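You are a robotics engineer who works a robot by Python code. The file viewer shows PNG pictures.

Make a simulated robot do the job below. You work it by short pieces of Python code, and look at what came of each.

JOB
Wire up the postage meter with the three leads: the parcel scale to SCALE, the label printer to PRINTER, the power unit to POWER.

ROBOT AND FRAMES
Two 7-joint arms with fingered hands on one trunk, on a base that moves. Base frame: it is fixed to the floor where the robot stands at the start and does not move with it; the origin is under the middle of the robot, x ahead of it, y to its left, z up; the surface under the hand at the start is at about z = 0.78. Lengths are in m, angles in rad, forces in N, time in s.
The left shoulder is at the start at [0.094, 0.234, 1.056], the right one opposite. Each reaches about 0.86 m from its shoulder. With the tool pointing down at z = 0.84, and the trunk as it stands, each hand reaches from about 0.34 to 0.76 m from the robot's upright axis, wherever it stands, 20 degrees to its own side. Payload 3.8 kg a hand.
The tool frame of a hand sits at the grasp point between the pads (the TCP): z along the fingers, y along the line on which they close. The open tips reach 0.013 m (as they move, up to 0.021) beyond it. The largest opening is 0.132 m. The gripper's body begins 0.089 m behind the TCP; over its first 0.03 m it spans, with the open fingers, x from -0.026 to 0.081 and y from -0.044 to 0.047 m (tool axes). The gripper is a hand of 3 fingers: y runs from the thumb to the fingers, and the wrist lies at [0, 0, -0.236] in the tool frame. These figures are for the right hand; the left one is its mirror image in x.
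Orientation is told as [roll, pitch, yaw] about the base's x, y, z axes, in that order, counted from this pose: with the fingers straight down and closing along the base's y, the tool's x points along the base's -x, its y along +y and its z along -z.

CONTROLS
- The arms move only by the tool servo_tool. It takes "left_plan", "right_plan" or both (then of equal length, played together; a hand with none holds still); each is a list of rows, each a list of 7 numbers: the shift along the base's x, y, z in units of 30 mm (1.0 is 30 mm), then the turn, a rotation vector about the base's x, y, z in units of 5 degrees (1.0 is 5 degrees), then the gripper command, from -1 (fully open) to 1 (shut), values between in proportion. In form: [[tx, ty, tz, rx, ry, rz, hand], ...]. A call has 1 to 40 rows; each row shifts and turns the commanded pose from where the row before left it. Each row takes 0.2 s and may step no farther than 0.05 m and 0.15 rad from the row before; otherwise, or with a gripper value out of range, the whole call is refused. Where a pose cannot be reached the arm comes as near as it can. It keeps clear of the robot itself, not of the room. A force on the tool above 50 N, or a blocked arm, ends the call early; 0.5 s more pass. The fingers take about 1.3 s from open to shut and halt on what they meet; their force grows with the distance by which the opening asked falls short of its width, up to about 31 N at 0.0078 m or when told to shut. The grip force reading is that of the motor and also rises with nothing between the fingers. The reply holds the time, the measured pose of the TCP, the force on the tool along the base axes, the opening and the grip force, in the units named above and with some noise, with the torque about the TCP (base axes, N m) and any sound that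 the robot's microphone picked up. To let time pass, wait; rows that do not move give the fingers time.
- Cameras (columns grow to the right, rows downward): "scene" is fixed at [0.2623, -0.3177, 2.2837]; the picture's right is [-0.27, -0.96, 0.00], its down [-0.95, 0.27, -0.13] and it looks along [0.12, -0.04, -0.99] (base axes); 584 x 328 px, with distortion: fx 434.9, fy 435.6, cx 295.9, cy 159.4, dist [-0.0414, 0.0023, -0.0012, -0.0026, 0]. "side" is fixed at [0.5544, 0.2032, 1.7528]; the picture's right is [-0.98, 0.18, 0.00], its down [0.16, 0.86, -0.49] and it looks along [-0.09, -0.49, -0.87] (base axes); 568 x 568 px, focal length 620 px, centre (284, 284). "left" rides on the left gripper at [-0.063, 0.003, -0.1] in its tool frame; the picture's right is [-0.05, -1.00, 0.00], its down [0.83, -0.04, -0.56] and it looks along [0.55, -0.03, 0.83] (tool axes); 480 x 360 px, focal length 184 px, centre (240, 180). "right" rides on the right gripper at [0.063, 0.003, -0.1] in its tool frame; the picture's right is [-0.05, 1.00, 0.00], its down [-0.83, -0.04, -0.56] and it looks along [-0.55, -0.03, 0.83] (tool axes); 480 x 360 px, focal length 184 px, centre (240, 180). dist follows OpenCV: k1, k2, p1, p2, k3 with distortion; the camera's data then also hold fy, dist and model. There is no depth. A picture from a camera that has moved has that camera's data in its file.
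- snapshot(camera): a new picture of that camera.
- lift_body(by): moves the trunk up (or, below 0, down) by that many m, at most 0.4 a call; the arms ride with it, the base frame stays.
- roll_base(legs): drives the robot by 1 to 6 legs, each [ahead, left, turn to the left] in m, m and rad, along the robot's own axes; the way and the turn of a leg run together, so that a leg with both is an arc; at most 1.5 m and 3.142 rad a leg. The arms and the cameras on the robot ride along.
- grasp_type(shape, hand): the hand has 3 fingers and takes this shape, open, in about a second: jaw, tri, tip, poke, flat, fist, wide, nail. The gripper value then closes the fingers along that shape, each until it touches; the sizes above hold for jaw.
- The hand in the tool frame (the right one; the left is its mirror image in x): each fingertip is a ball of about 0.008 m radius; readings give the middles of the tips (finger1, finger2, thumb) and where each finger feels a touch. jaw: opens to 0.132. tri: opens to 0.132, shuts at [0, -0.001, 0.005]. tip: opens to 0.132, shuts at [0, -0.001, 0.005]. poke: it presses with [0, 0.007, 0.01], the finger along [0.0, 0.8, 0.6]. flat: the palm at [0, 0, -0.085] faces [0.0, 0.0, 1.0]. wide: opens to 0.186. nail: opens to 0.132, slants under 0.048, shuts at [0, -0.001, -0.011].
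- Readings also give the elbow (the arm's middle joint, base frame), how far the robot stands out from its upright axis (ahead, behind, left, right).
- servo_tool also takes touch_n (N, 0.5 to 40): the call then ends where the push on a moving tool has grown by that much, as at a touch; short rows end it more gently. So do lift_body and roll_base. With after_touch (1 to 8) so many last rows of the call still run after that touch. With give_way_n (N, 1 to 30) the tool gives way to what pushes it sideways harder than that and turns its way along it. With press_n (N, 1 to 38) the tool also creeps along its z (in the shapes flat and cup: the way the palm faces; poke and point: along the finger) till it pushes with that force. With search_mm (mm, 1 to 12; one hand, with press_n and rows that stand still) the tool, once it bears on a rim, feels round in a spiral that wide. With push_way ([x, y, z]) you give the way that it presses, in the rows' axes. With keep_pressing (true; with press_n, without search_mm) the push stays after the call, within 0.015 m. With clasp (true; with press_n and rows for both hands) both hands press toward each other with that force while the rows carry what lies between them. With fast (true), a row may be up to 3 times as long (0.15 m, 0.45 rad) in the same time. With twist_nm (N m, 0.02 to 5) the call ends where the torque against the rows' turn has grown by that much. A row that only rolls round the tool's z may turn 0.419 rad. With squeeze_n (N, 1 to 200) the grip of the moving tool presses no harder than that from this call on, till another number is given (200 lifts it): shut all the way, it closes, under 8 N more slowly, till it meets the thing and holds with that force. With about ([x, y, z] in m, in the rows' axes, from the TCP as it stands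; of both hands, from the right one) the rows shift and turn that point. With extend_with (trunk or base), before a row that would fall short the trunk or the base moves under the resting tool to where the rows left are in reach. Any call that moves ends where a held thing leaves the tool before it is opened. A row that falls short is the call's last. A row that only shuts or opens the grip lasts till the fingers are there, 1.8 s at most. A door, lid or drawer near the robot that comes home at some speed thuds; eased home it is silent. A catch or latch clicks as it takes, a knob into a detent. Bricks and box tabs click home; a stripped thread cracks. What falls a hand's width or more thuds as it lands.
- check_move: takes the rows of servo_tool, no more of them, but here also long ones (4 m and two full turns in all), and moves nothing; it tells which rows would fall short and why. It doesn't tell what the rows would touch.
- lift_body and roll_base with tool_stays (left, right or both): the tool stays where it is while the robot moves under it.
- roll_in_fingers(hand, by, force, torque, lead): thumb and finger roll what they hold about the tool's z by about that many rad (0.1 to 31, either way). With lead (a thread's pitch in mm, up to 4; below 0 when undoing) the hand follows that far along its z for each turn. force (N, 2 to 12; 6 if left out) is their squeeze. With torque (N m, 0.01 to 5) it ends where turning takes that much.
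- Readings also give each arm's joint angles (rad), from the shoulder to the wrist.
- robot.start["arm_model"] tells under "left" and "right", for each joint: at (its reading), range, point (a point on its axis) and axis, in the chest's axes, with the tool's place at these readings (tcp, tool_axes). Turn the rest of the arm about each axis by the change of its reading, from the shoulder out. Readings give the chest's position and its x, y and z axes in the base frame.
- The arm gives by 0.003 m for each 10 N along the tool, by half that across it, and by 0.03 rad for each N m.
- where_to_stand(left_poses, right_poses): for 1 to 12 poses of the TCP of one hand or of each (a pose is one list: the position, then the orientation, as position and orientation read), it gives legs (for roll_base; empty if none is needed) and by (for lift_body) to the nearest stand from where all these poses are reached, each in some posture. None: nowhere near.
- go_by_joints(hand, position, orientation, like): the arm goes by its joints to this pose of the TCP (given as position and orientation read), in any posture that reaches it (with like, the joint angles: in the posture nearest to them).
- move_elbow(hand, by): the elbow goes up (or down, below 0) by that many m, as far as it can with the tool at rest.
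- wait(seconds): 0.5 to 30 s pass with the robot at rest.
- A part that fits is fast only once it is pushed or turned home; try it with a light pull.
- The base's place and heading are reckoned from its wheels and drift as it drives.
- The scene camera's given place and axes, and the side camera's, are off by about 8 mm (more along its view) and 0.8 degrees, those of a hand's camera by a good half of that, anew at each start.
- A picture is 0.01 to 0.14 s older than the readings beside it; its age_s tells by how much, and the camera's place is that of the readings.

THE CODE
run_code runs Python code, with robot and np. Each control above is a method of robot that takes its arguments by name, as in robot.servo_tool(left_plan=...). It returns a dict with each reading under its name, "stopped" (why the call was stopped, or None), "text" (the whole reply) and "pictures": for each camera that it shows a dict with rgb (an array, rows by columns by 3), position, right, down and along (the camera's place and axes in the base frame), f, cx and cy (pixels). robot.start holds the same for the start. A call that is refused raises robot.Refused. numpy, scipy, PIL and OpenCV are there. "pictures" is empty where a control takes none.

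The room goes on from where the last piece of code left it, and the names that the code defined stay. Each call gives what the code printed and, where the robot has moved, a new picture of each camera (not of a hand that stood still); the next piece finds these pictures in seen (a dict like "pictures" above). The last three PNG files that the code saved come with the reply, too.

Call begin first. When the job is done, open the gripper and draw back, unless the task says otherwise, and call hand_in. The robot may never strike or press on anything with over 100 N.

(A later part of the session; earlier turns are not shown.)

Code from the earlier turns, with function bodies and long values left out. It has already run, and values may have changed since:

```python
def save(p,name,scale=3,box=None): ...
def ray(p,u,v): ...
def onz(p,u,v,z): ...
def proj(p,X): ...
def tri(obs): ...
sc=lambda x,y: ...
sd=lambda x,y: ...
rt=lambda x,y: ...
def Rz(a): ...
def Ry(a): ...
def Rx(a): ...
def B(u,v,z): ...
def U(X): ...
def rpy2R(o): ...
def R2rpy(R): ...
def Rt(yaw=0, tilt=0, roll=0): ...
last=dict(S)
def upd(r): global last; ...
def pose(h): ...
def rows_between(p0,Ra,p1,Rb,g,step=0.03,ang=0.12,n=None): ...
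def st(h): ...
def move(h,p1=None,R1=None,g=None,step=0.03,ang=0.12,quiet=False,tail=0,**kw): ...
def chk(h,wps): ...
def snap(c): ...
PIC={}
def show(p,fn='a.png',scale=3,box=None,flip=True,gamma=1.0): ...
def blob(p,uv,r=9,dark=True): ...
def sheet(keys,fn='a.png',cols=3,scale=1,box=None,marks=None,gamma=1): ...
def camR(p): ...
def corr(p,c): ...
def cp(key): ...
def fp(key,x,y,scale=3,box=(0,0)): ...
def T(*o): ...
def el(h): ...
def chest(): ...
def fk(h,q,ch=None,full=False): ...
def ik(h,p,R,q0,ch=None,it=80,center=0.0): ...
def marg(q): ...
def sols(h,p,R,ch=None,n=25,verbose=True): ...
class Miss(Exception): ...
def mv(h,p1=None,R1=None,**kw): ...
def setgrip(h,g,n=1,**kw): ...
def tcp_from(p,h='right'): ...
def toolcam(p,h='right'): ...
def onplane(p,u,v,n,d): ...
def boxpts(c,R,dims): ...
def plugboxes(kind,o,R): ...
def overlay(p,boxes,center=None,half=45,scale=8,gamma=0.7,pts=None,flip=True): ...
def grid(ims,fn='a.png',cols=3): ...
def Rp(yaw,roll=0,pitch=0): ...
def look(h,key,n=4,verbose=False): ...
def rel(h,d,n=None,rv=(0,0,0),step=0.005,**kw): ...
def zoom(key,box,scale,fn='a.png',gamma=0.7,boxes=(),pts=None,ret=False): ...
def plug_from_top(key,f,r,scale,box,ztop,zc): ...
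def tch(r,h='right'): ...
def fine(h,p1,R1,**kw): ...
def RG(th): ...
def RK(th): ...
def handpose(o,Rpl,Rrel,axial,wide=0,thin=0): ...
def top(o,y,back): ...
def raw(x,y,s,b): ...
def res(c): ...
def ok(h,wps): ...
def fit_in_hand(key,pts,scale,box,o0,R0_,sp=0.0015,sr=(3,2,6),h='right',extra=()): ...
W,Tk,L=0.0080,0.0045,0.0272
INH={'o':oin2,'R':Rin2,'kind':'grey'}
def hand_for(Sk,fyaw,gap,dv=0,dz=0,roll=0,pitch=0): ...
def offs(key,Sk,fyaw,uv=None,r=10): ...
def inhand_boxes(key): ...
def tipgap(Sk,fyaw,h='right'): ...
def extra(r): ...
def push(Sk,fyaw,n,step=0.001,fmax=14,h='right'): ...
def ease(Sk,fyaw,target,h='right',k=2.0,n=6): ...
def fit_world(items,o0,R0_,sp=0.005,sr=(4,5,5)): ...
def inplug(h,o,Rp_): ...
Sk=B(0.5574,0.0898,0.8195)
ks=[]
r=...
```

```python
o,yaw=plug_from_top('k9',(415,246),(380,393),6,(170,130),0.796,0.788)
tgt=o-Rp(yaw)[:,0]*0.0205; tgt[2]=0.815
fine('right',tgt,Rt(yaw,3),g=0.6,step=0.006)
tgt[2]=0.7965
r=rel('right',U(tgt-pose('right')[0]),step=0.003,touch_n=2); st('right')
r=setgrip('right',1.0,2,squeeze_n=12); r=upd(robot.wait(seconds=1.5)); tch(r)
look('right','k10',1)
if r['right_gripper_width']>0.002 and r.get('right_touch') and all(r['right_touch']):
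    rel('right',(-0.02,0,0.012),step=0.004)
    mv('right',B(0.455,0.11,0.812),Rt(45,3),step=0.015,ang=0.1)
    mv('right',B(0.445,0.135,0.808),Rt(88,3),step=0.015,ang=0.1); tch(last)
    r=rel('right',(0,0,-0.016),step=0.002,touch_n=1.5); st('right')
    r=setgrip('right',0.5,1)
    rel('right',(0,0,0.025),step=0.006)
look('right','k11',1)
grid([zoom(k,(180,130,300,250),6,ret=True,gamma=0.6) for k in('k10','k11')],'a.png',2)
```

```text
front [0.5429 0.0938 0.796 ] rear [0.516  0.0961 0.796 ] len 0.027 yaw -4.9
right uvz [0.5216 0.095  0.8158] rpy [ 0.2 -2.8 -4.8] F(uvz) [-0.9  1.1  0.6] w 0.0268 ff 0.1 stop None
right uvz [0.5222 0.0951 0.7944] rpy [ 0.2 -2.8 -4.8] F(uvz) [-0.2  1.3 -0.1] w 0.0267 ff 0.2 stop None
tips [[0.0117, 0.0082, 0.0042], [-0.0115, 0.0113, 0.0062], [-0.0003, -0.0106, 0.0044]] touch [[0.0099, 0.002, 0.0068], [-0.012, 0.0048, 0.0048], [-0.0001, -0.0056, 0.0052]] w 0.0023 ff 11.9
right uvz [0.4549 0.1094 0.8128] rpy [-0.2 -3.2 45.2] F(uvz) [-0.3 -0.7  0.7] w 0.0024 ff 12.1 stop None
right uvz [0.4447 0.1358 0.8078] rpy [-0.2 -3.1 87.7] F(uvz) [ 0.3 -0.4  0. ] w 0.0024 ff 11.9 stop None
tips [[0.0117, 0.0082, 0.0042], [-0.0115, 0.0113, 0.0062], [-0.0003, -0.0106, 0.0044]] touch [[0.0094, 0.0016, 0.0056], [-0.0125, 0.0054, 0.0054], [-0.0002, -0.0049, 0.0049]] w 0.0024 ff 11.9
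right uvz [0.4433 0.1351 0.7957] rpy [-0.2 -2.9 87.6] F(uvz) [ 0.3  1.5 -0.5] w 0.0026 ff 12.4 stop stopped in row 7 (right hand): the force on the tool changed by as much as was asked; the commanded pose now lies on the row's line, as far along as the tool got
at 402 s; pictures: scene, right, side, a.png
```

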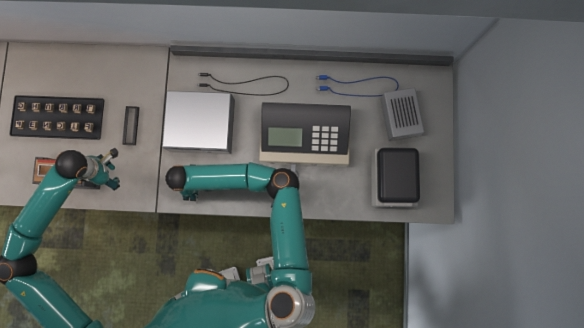

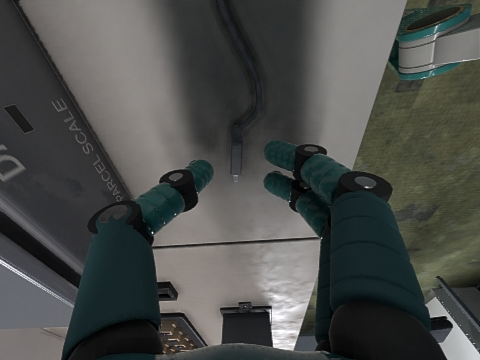

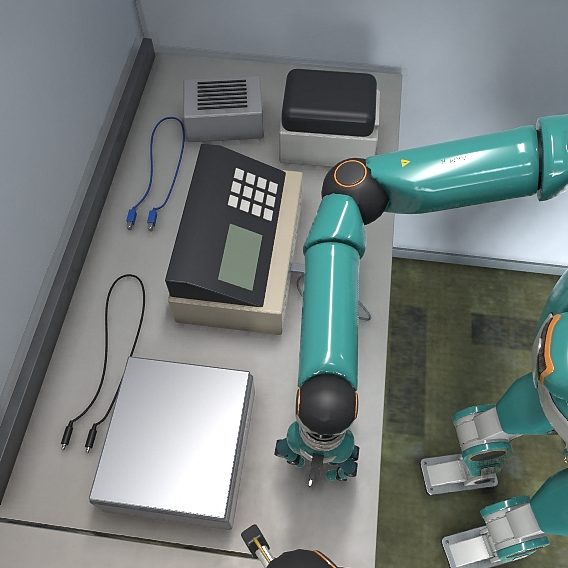

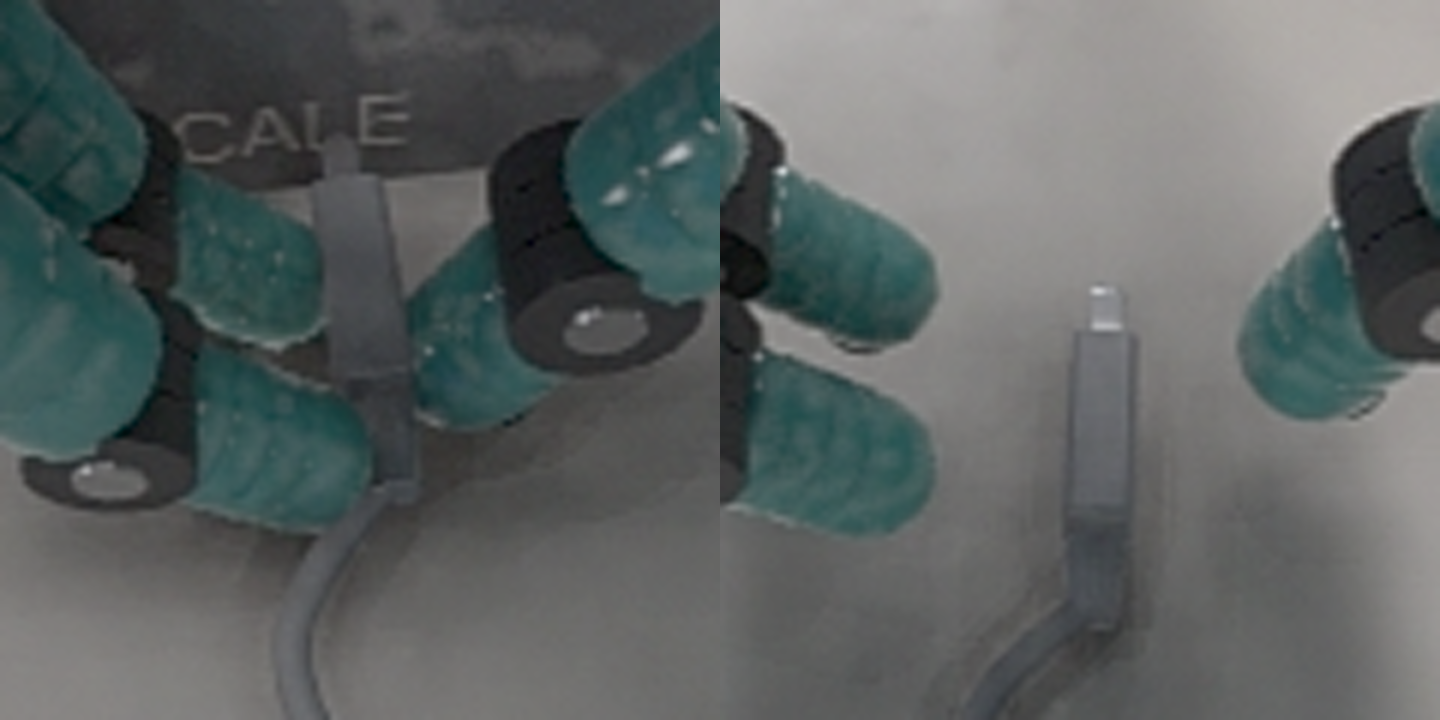

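```python
oN,yN=plug_from_top('k11',(387,332),(379,513),6,(180,130),0.796,0.788)
mv('right',B(0.44,0.08,0.90),Rt(88,0,0))
mv('right',B(0.48,-0.12,0.95),Rt(80,5))
pL,RL=handpose(oN,Rp(yN,90),RG(9),-0.0055,0.005)
mv('left',B(0.44,0.18,0.92),Rt(-85,5),g=0.62)
mv('left',pL+B(0,0,0.04),RL)
fine('left',pL+B(0,0,0.018),RL,step=0.008)
look('left','l4',1); zoom('l4',(190,150,290,250),7,boxes=plugboxes('grey',oN,Rp(yN,90)))
```

```text
front [0.4483 0.1513 0.796 ] rear [0.4445 0.1249 0.796 ] len 0.0266 yaw 81.9
right uvz [0.4414 0.0811 0.9001] rpy [-0.1 -0.2 88.1] F(uvz) [-0.7  1.1  0. ] w 0.0333 ff 0.1 stop None
right uvz [ 0.4797 -0.121   0.951 ] rpy [ 0.1 -4.8 80.2] F(uvz) [ 0.4 -0.1  0.1] w 0.0333 ff 0.0 stop None
left uvz [0.4389 0.1806 0.9212] rpy [  0.1  -4.8 -85. ] F(uvz) [-0.6 -0.2 -0.7] w 0.0231 ff 0.0 stop None
left uvz [0.4489 0.1473 0.837 ] rpy [  0.1  -9.2 -98.1] F(uvz) [-0.1 -0.4  0.6] w 0.0231 ff 0.1 stop None
left uvz [0.4478 0.1455 0.8174] rpy [  0.   -8.7 -98.1] F(uvz) [ 0.  -0.4 -0.8] w 0.0231 ff 0.0 stop None
at 410 s; pictures: scene, right, left, side, a.png
```

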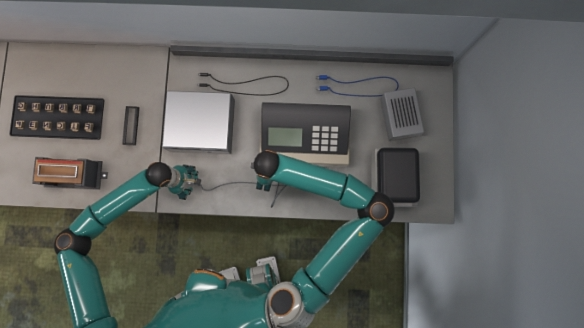

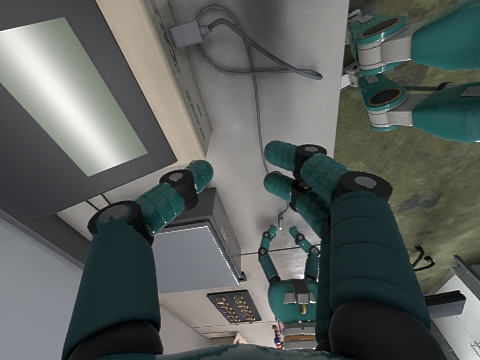

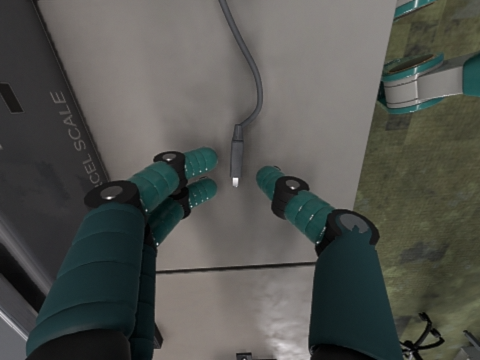

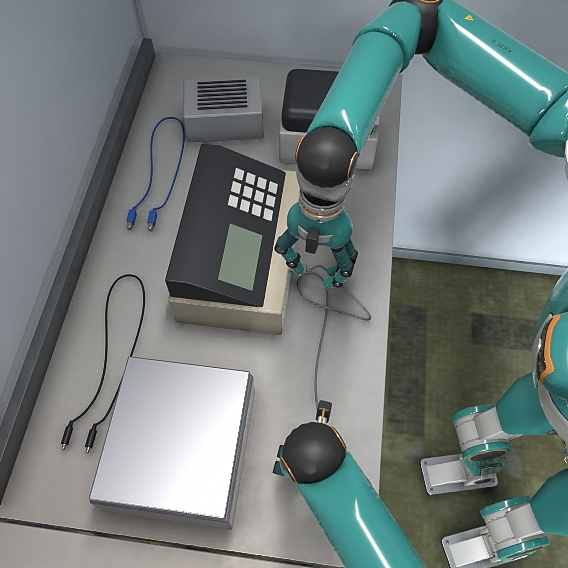

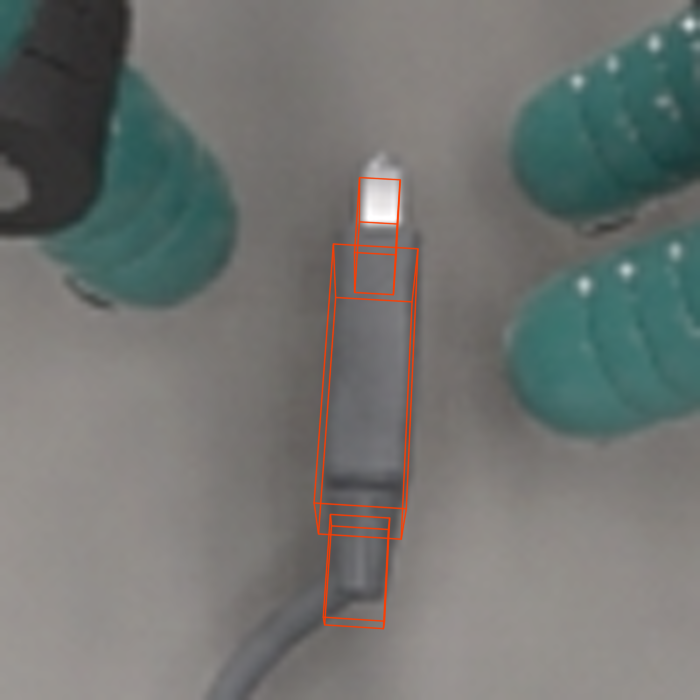

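```python
oN,yN=plug_from_top('l4',(379,226),(366,480),7,(190,150),0.796,0.788)
pL,RL=handpose(oN,Rp(yN,90),RG(9),-0.006,0.005)
r=move('left',pL,RL,step=0.003,touch_n=2)
r=setgrip('left',1.0,3,squeeze_n=12); r=upd(robot.wait(seconds=1.0)); tch(r,'left')
r=rel('left',(0,0,0.02),step=0.004); tch(r,'left')
assert r.get('left_touch') and all(r['left_touch'])
mv('left',pose('left')[0]+B(0.01,0,0.08),None,step=0.02)
oH=B(0.53,0.17,0.93); RH=Rp(142,90+18,10)
pLh,RLh=handpose(oH,RH,RG(9),-0.006,0.005)
mv('left',pLh,RLh,step=0.015,ang=0.06); tch(last,'left')
RH2=RH@Ry(np.radians(-2)); oH2=oH+RH@np.array([0,-0.0005,0.001])
pRh,RRh=handpose(oH2,RH2,RK(9),-0.021,0,-0.0005)
setgrip('right',0.45,1)
mv('right',B(0.47,0.0,0.95),Rt(110,5,-20))
mv('right',pRh-RRh[:,2]*0.06,RRh,step=0.015,ang=0.08)
fine('right',pRh-RRh[:,2]*0.024,RRh,step=0.005,touch_n=3)
look('right','h1',1); look('left','hl1',1)
a=zoom('h1',(190,140,290,240),7,ret=True,boxes=plugboxes('grey',oH2,RH2)); b=zoom('hl1',(190,140,290,240),7,ret=True,boxes=plugboxes('grey',oH2,RH2)); grid([a,b],'a.png',2)
```

```text
front [0.4489 0.1536 0.796 ] rear [0.4452 0.1265 0.796 ] len 0.0273 yaw 82.3
left uvz [0.4492 0.1508 0.8   ] rpy [  0.1  -9.2 -98.1] F(uvz) [ 0.1 -0.4 -0.1] w 0.0231 ff 0.1 stop None
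  OFF by 0.0033 0.008
tips [[-0.0125, 0.0102, 0.0049], [0.0124, 0.0091, 0.0059], [0.0001, -0.009, 0.0039]] touch [[-0.0111, 0.0064, 0.0054], [0.0118, 0.0039, 0.0048], [-0.0001, -0.0029, 0.003]] w 0.0023 ff 12.1
tips [[-0.0125, 0.0102, 0.0049], [0.0124, 0.0091, 0.0059], [0.0001, -0.009, 0.0039]] touch [[-0.0104, 0.0059, 0.0048], [0.0119, 0.0041, 0.0045], [0.0002, -0.0028, 0.004]] w 0.0023 ff 11.8
left uvz [0.4583 0.1496 0.8989] rpy [  0.1  -9.2 -98.1] F(uvz) [-0.   0.4  0.3] w 0.0023 ff 12.3 stop None
left uvz [0.5361 0.1705 0.9397] rpy [-18.9 -18.2 -35.1] F(uvz) [-0.4 -0.9 -0.8] w 0.0023 ff 12.3 stop None
tips [[-0.0125, 0.0102, 0.0049], [0.0124, 0.0091, 0.0059], [0.0001, -0.009, 0.0039]] touch [[-0.0102, 0.0057, 0.0053], [0.012, 0.0039, 0.0049], [0.0007, -0.0024, 0.0043]] w 0.0023 ff 12.3
right uvz [ 0.4687 -0.0001  0.9487] rpy [-19.7  -5.1 110. ] F(uvz) [-1.  -0.4 -0.5] w 0.0366 ff 0.0 stop None
right uvz [0.5126 0.1043 0.9533] rpy [-71.    7.7 148.7] F(uvz) [1.  0.2 0.5] w 0.0366 ff 0.1 stop None
right uvz [0.531  0.1331 0.9431] rpy [-71.    7.7 148.7] F(uvz) [ 0.8 -0.1  0.2] w 0.0366 ff 0.0 stop None
at 430 s; pictures: scene, right, left, side, a.png
```

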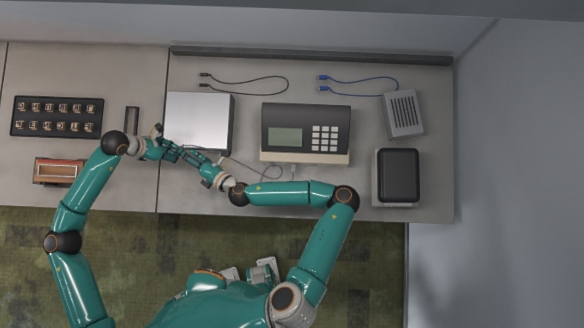

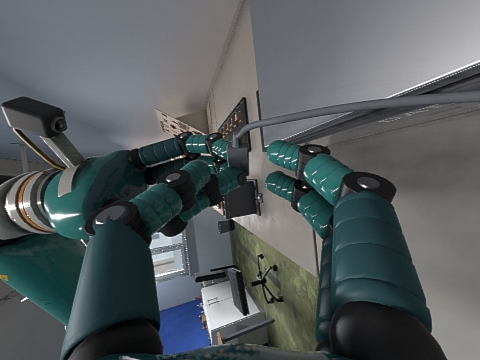

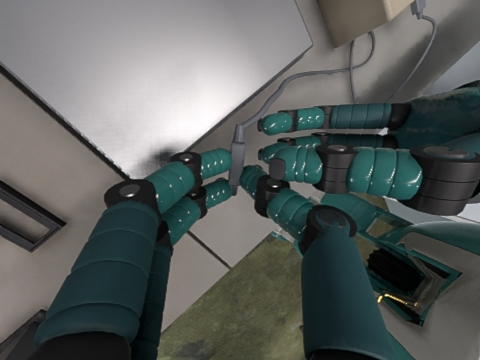

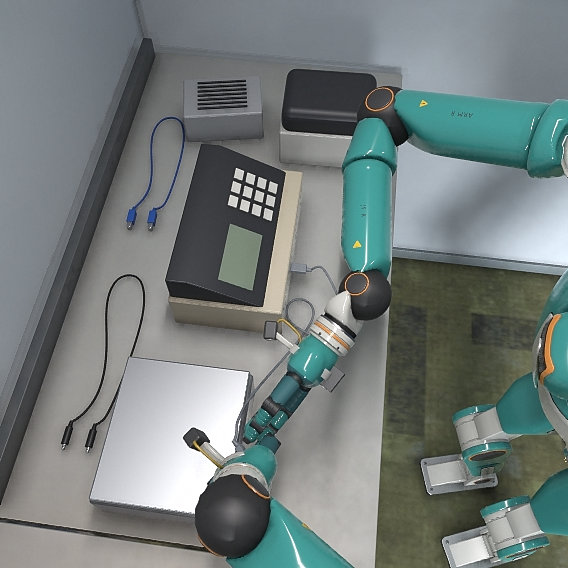

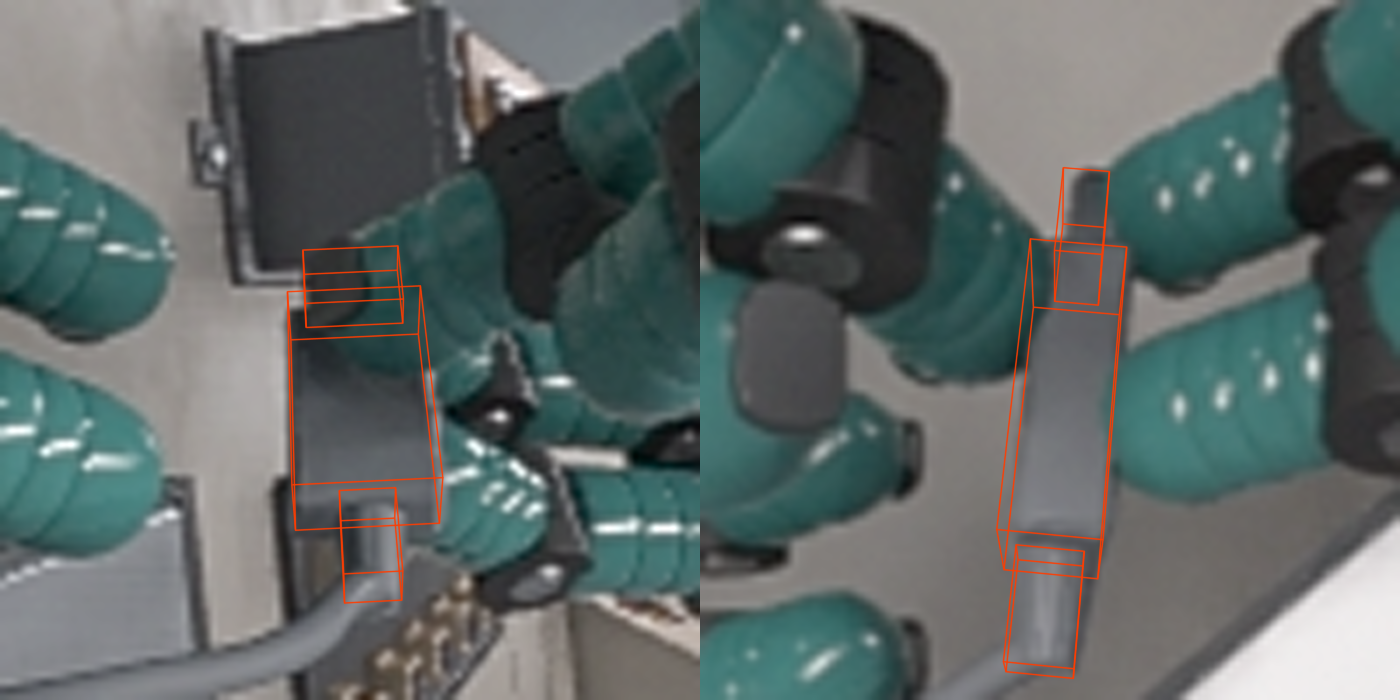

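```python
oH3=oH2+RH2@np.array([-0.0003,0,0.0007]); RH3=RH2
pRh,RRh=handpose(oH3,RH3,RK(9),-0.0208,0,-0.0008)
r=move('right',pRh,RRh,step=0.003,touch_n=2); tch(r)
look('right','h2',1); print('right tips',inplug('right',oH3,RH3))
r=setgrip('right',0.7,1,squeeze_n=8); tch(r)
look('right','h3',1); look('left','hl3',1); print('right tips',inplug('right',oH3,RH3))
a=zoom('h3',(170,110,310,250),5,ret=True,boxes=plugboxes('grey',oH3,RH3)); b=zoom('hl3',(160,120,300,260),5,ret=True,boxes=plugboxes('grey',oH3,RH3)); grid([a,b],'a.png',2)
```

```text
right uvz [0.5424 0.1539 0.9345] rpy [-71.    7.7 148.7] F(uvz) [ 0.2 -0.4  0.6] w 0.0366 ff 0.0 stop None
tips [[0.0117, 0.0262, 0.0053], [-0.0116, 0.0257, 0.0055], [0.0005, -0.0267, 0.0036]] touch None w 0.0366 ff 0.0
right tips [array([-29.8, -26.1,   1.5]), array([ -6.7, -25.6,  -2. ]), array([-19.1,  26.8,  -1.9])]
tips [[0.0115, 0.0179, 0.0043], [-0.0119, 0.0172, 0.0052], [-0.0003, -0.0171, 0.0035]] touch [None, None, [-0.0002, -0.0091, 0.0038]] w 0.0211 ff 0.1
right tips [array([-30.3, -18. ,   1. ]), array([ -7.5, -18.6,  -3.3]), array([-19.2,  18.8,  -2.3])]
at 436 s; pictures: scene, right, side, a.png
```

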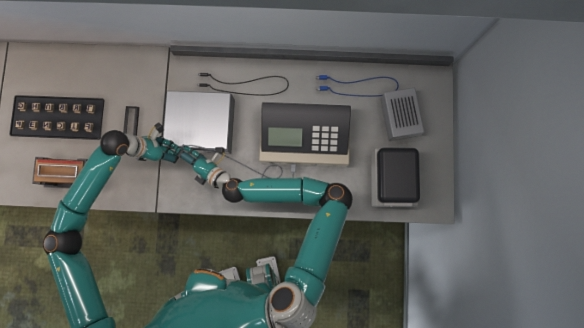

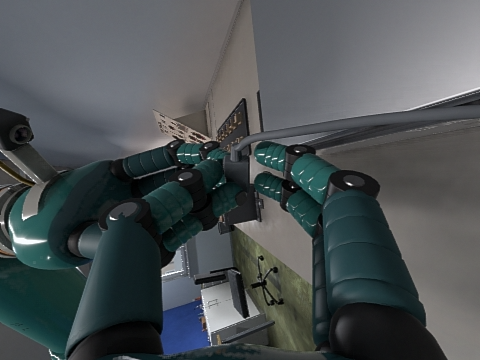

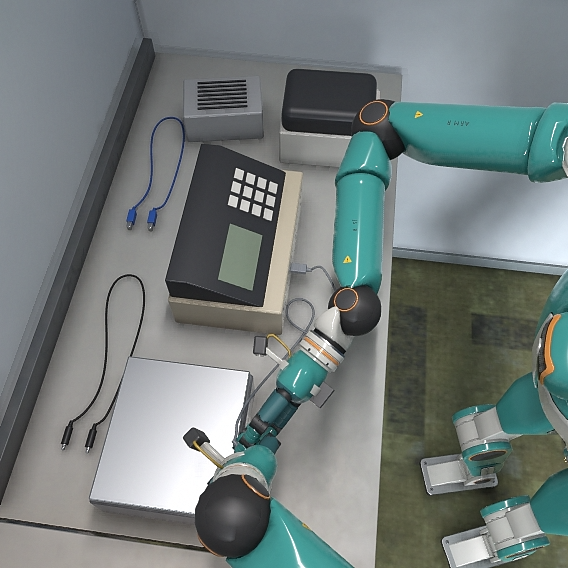

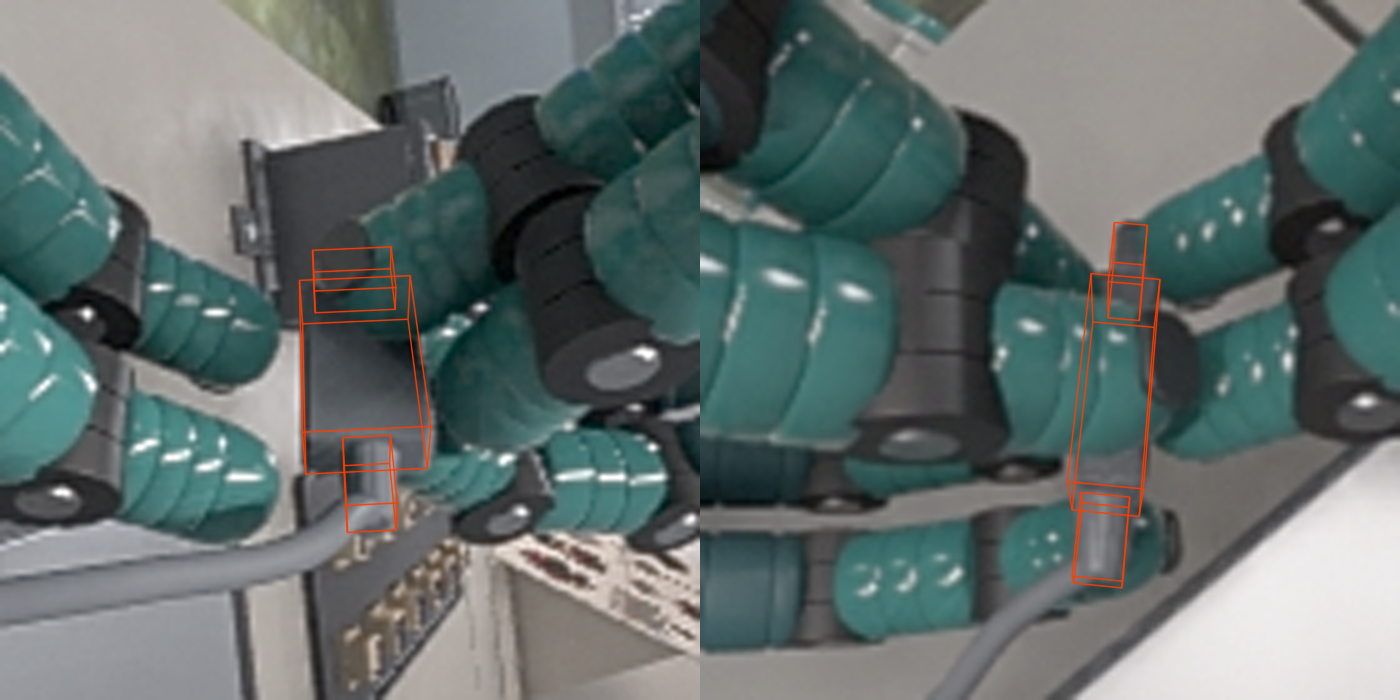

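```python
rel('right',U(RH3@np.array([-0.0008,0.0005,0.0002])),touch_n=2)
r=setgrip('right',1.0,2); r=upd(robot.wait(seconds=1.5)); tch(r); tch(r,'left')
r=setgrip('right',1.0,2,squeeze_n=14); r=upd(robot.wait(seconds=0.5)); tch(r)
look('right','h3',1)
r=setgrip('left',0.68,2); tch(r); tch(r,'left')
r=rel('left',U(RH3[:,0]*0.035),step=0.005,touch_n=3); tch(r)
look('left','hl4',1); look('right','h4',1)
a=zoom('h4',(190,130,290,230),7,ret=True,boxes=plugboxes('grey',oH3,RH3)); b=zoom('hl4',(190,195,290,295),7,ret=True,boxes=plugboxes('grey',oH3,RH3)); grid([a,b],'a.png',2)
```

```text
tips [[0.0118, 0.0145, 0.0054], [-0.0117, 0.0144, 0.0048], [0.0002, -0.015, 0.0036]] touch [[0.0091, 0.0086, 0.0062], [-0.0112, 0.0078, 0.0048], [-0.0001, -0.0091, 0.0038]] w 0.0136 ff 7.6
tips [[-0.0125, 0.0102, 0.0049], [0.0124, 0.0091, 0.0059], [0.0, -0.0102, 0.0045]] touch [[-0.0105, 0.0043, 0.0046], [0.0121, 0.0037, 0.0053], [0.0005, -0.0038, 0.0048]] w 0.002 ff 11.7
tips [[0.0118, 0.0145, 0.0054], [-0.0117, 0.0144, 0.0048], [0.0002, -0.015, 0.0036]] touch [[0.0086, 0.0086, 0.0046], [-0.0116, 0.0085, 0.0049], [0.0, -0.0091, 0.0044]] w 0.0131 ff 13.8
tips [[0.0118, 0.0145, 0.0054], [-0.0117, 0.0144, 0.0048], [0.0002, -0.015, 0.0036]] touch [[0.0082, 0.0092, 0.005], [-0.0109, 0.0078, 0.0043], [-0.0002, -0.0082, 0.0038]] w 0.013 ff 13.8
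tips [[-0.0124, 0.0182, 0.0065], [0.0118, 0.0192, 0.0061], [0.0002, -0.0203, 0.0041]] touch None w 0.0202 ff 0.1
tips [[0.0118, 0.0145, 0.0054], [-0.0117, 0.0144, 0.0048], [0.0002, -0.015, 0.0036]] touch [[0.0081, 0.0097, 0.0043], [-0.0115, 0.0078, 0.0051], [0.0002, -0.0083, 0.003]] w 0.013 ff 14.6
at 444 s; pictures: scene, right, left, side, a.png
```

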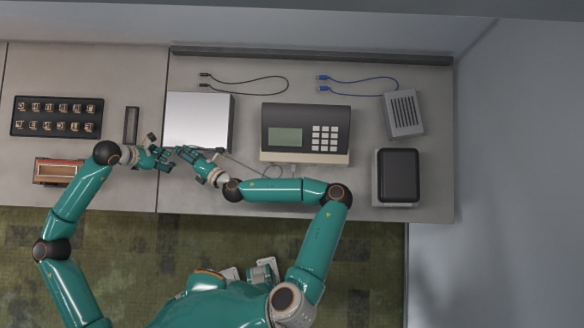

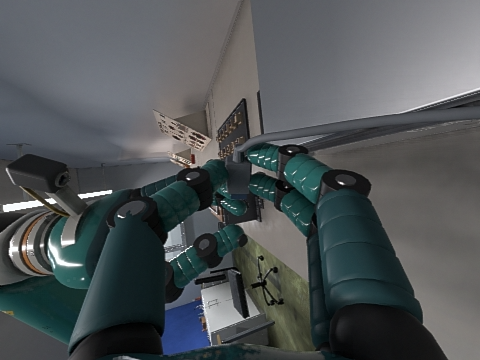

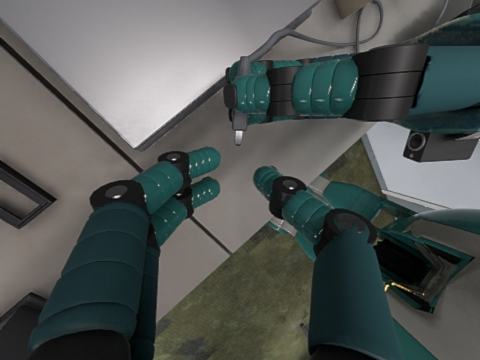

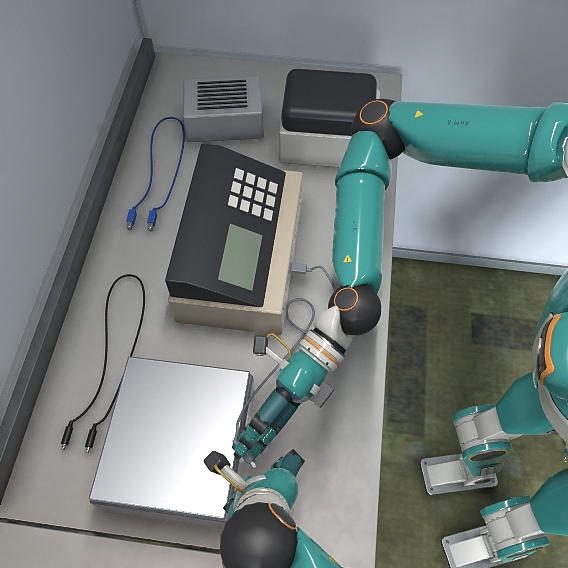

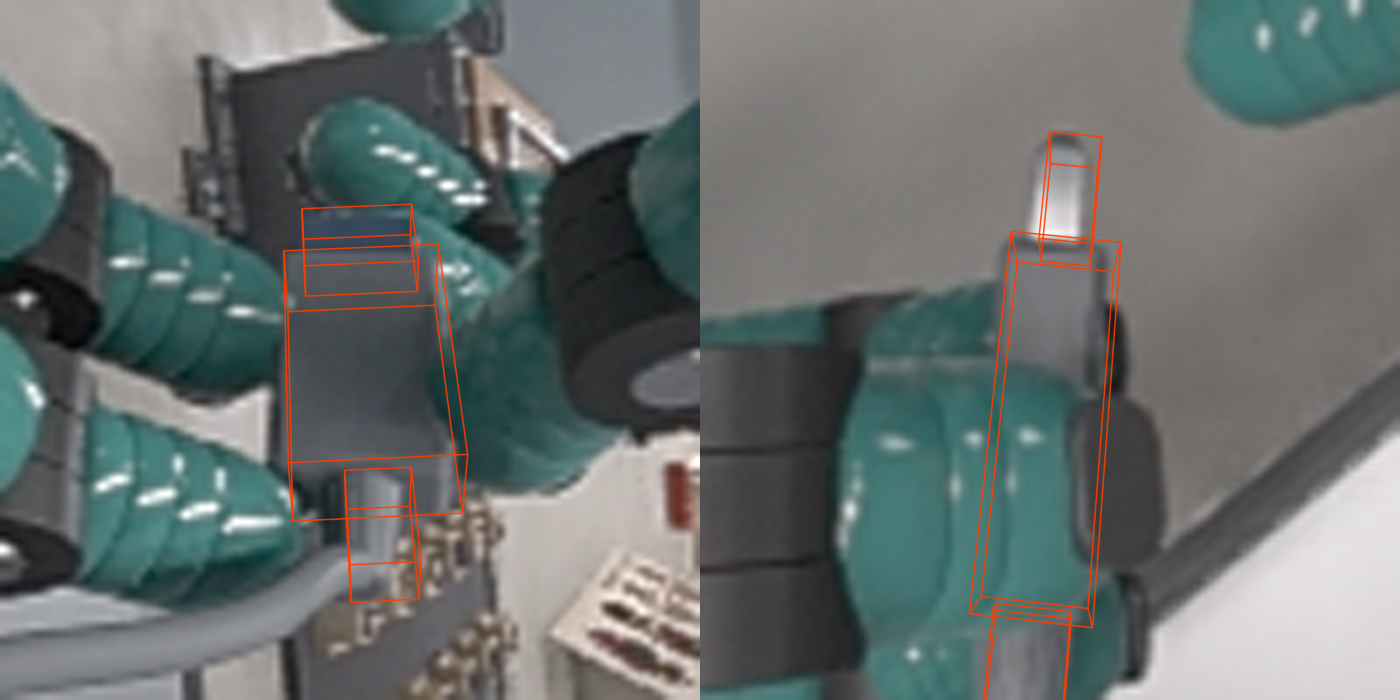

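```python
r=rel('left',U(RH3[:,0]*0.02+RH3[:,1]*0.04),step=0.01)
p,R=PIC['h4']['tcp']; Rin=R.T@RH3@Ry(np.radians(0.8))@Rz(np.radians(4)); oin=R.T@(oH3+RH3@np.array([0.0,0.0,-0.0006])-p); print(oin,Rin)
mv('left',B(0.45,0.34,1.0),Rt(-50,0),step=0.02)
wps=[(B(0.50,0.11,0.92),Rt(110,10,-25)),(B(0.485,0.09,0.90),Rt(70,12,0)),(B(0.48,0.09,0.88),Rt(30,10,0)),(B(0.47,0.09,0.835),Rt(4,8,0))]
for w in wps: mv('right',*w,step=0.02,ang=0.1)
el('right'); tch(last)
look('right','j0',3); zoom('j0',(190,130,290,230),9,gamma=0.55)
```

```text
[-0.0185 -0.0004  0.0081] [[-0.9876  0.0676  0.1413]
 [-0.0684 -0.9977 -0.0008]
 [ 0.141  -0.0105  0.99  ]]
left uvz [0.4477 0.3391 0.998 ] rpy [ -0.3  -0.4 -49.7] F(uvz) [ 0.3 -0.1  0.6] w 0.0198 ff 0.0 stop None
  OFF by 0.0032 0.01
right uvz [0.5006 0.1106 0.922 ] rpy [-24.9 -10.3 110.5] F(uvz) [ 0.1 -0.3 -0.4] w 0.014 ff 9.7 stop None
right uvz [0.4849 0.0889 0.8981] rpy [ -0.1 -11.5  70.2] F(uvz) [-0.   0.1  0.6] w 0.014 ff 10.0 stop None
right uvz [0.4806 0.0888 0.8793] rpy [  0.  -10.4  29.9] F(uvz) [ 0.6 -0.9  0.3] w 0.014 ff 9.8 stop None
right uvz [0.4706 0.0937 0.8346] rpy [-0.1 -7.9  4. ] F(uvz) [-0.1 -0.9  0.4] w 0.014 ff 9.8 stop None
  OFF by 0.0038 0.002
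right elbow [ 0.4163 -0.2047  1.0263] [1.265, 0.576, -0.96, 1.733, 1.011, -1.751, -0.08]
tips [[0.0112, 0.0144, 0.0038], [-0.0119, 0.013, 0.0051], [0.0002, -0.015, 0.0036]] touch [[0.0084, 0.0094, 0.0056], [-0.011, 0.0068, 0.0054], [-0.0012, -0.0091, 0.0036]] w 0.014 ff 9.8
at 457 s; pictures: scene, right, left, side, a.png
```

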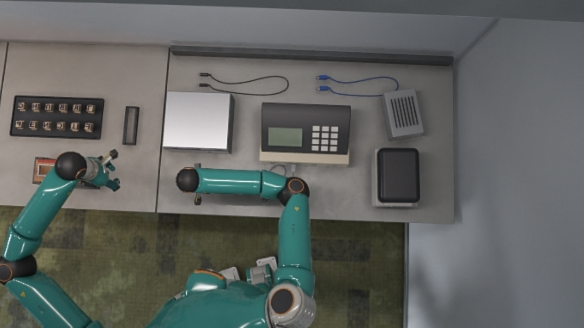

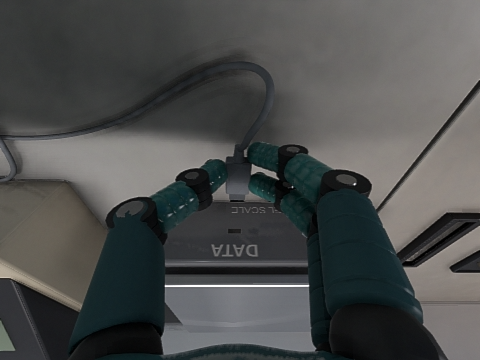

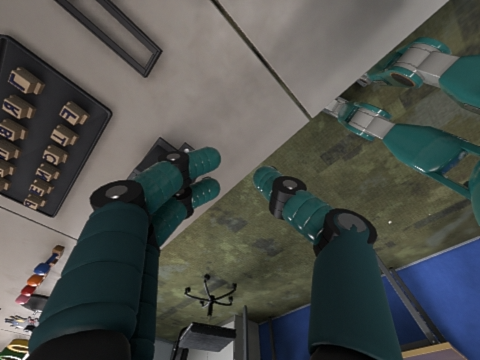

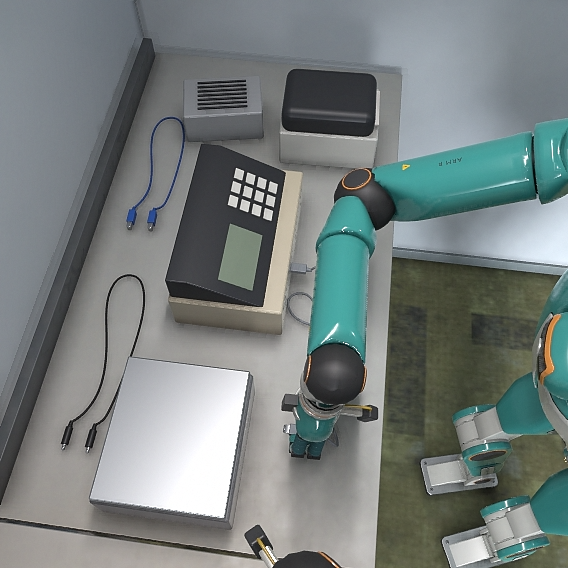

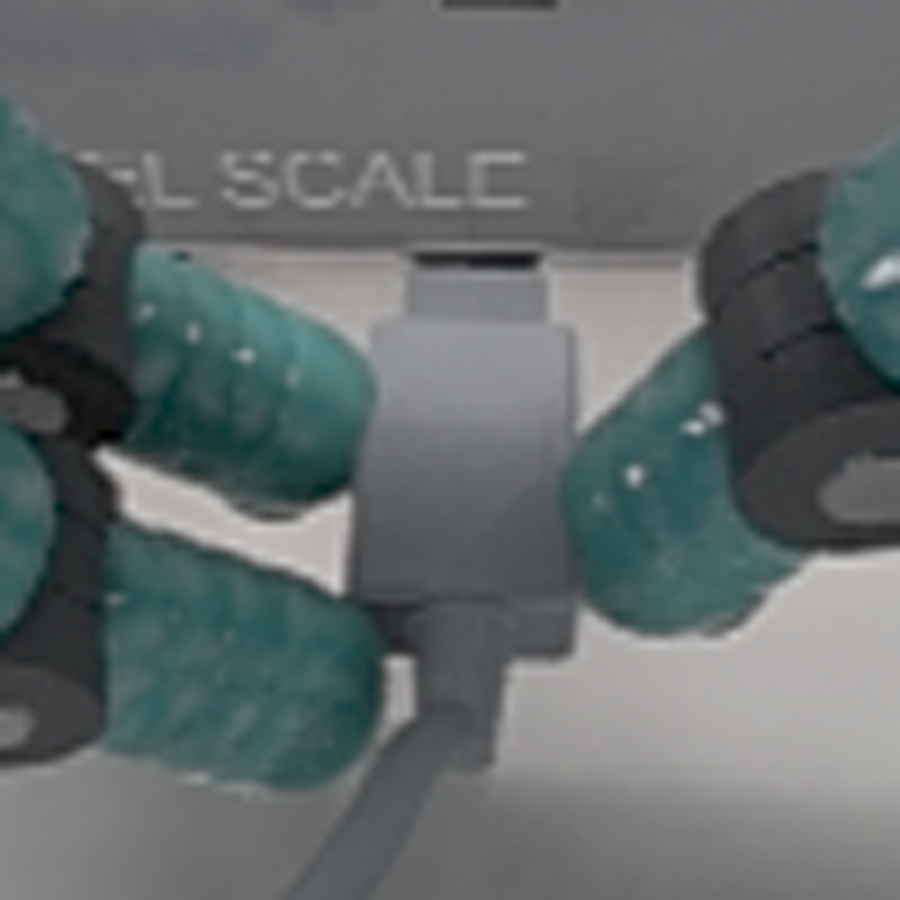

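```python
r=setgrip('right',1.0,2,squeeze_n=16); r=upd(robot.wait(seconds=0.5)); tch(r)
pts=[((0,-W+.0003,-Tk),(374,322)),((0,W-.0003,-Tk),(577,326)),((-L,-W,-Tk+.0005),(349,598)),((-L,W,-Tk+.0005),(578,598)),((-L,W,Tk),(574,660)),((0.0075,-0.006,-0.00225),(409,268)),((0.0075,0.006,-0.00225),(546,270))]
oin2,Rin2=fit_in_hand('j0',pts,9,(190,130),oin,Rin,sp=np.array([0.002,0.002,0.001]),sr=(2,1.5,6))
INH.update(o=oin2,R=Rin2); print(oin2)
mv('right',*hand_for(Sk,-0.2,0.030),step=0.012)
look('right','j1',1); d=offs('j1',Sk,0)
rel('right',d-[0.014,0,0],step=0.004)
look('right','j2',2); d=offs('j2',Sk,0); tch(last)
a=zoom('j1',(200,120,280,210),8,ret=True,boxes=inhand_boxes('j1'),pts=[Sk],gamma=0.55); b=zoom('j2',(200,120,280,210),8,ret=True,pts=[Sk],gamma=0.55); grid([a,b],'a.png',2)
```

```text
tips [[0.0122, 0.0141, 0.0053], [-0.0119, 0.013, 0.0051], [0.0002, -0.015, 0.0036]] touch [[0.0081, 0.0091, 0.0049], [-0.011, 0.0069, 0.0047], [-0.0015, -0.0093, 0.0045]] w 0.0133 ff 11.2
do [-0.0001 -0.0009  0.0005] dr [-1.   1.1  1. ] res [-0.5  0.6  0.7  0.9 -0.1  0.2 -0.  -0.1 -0.1 -0.7  0.3 -0.5 -0.3 -0.4]
[-0.0186 -0.0013  0.0087]
right uvz [0.4982 0.0886 0.8256] rpy [ 0.9 -7.2  4.4] F(uvz) [0.1 0.  0.1] w 0.0133 ff 11.0 stop None
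socket seen [0.5574 0.0895 0.8192] socket-tip (gap,left,up) mm [31.4  0.9 -0.9] plug rpy [-0.1 -0.2 -0.3]
socket seen [0.5574 0.0897 0.8199] socket-tip (gap,left,up) mm [13.9  0.3  0.9] plug rpy [-0.1  0.2 -0.3]
tips [[0.0119, 0.0135, 0.0053], [-0.0119, 0.013, 0.0051], [0.0002, -0.015, 0.0036]] touch [[0.0074, 0.0091, 0.005], [-0.0109, 0.0074, 0.0051], [-0.0016, -0.0083, 0.0042]] w 0.0133 ff 11.0
at 462 s; pictures: scene, right, side, a.png
```

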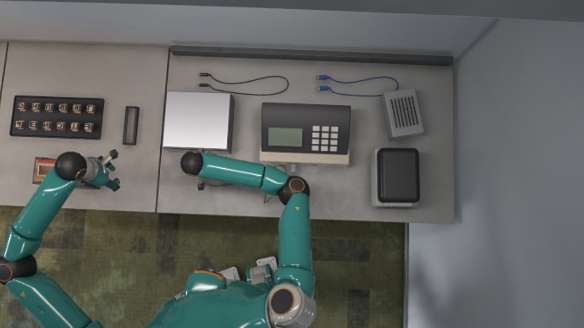

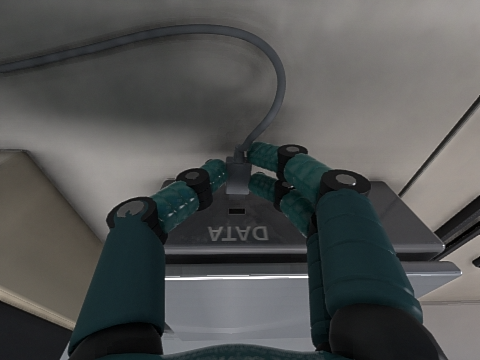

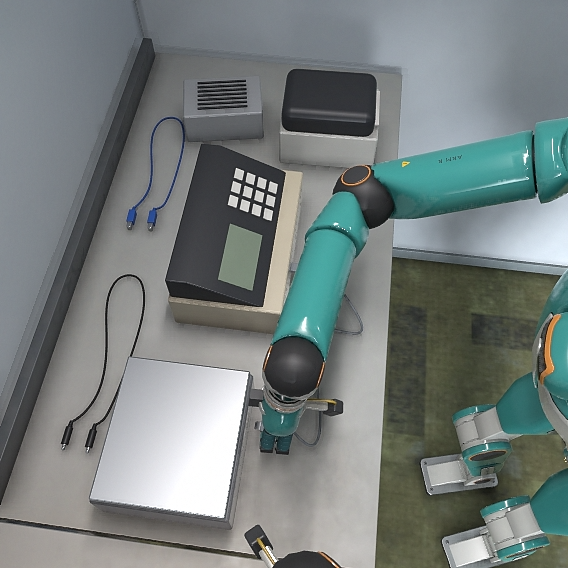

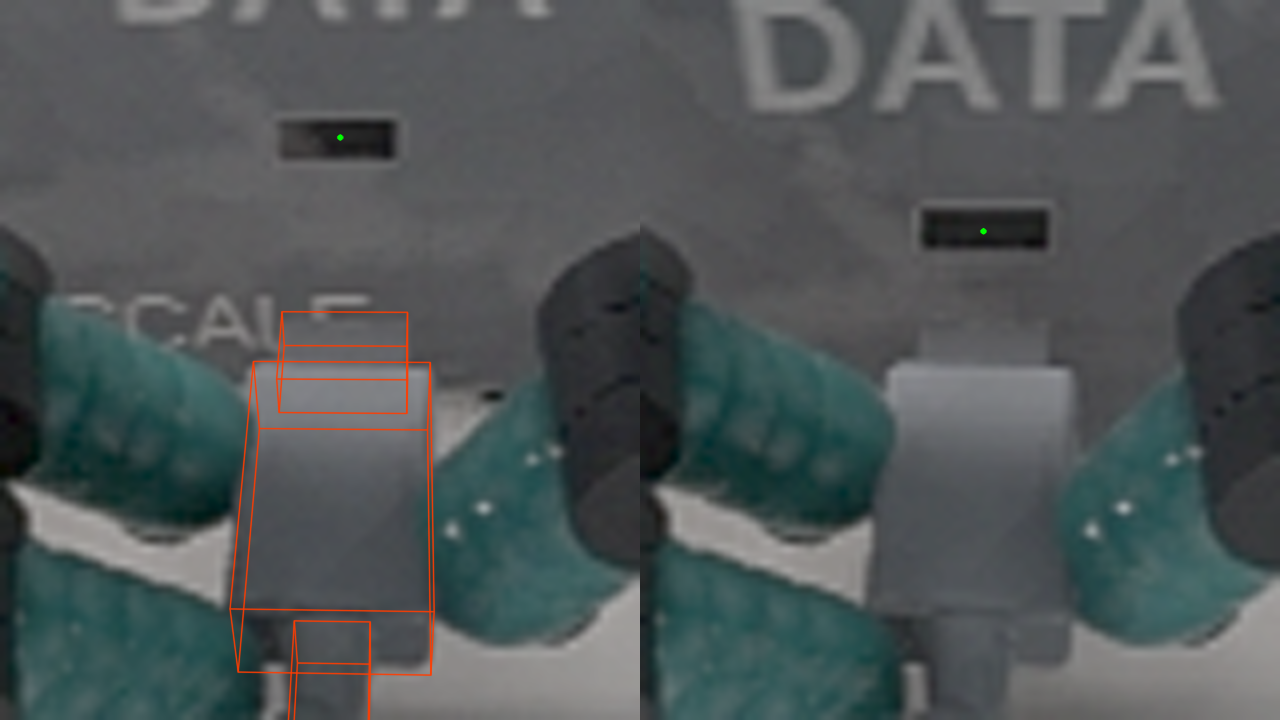

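```python
rel('right',(0.0095,0.0001,0.0),step=0.003,touch_n=2); tipgap(Sk,0)
look('right','j3',2); d=offs('j3',Sk,0,r=11)
r=rel('right',(0.012,0,0),step=0.0007,touch_n=2); print(r['stopped']); tipgap(Sk,0); tch(r)
look('right','j4',2)
a=zoom('j3',(205,135,275,205),10,ret=True,gamma=0.55); b=zoom('j4',(205,135,275,205),10,ret=True,gamma=0.55); grid([a,b],'a.png',2)
```

```text
tip in socket frame mm (depth,left,up) [-3.8 -0.7 -0.2] F [ 0.4 -0.1  0.6] T [-0.01  0.01  0.01]
socket seen [0.5574 0.0895 0.819 ] socket-tip (gap,left,up) mm [ 3.6 -0.3  0.6] plug rpy [-0.1  0.2 -0.4]
stopped in row 5 (right hand): the force on the tool changed by as much as was asked; the commanded pose now lies on the row's line, as far along as the tool got
  tip in socket frame mm (depth,left,up) [-1.5 -0.8 -1.8] F [-1.1  0.1  0.8] T [-0.03  0.01  0.01]
tips [[0.0117, 0.0142, 0.0048], [-0.0119, 0.013, 0.0051], [0.0002, -0.015, 0.0036]] touch [[0.0082, 0.0087, 0.0042], [-0.0112, 0.0082, 0.0053], [-0.0013, -0.0082, 0.0042]] w 0.0132 ff 13.0
at 466 s; pictures: scene, right, side, a.png
```

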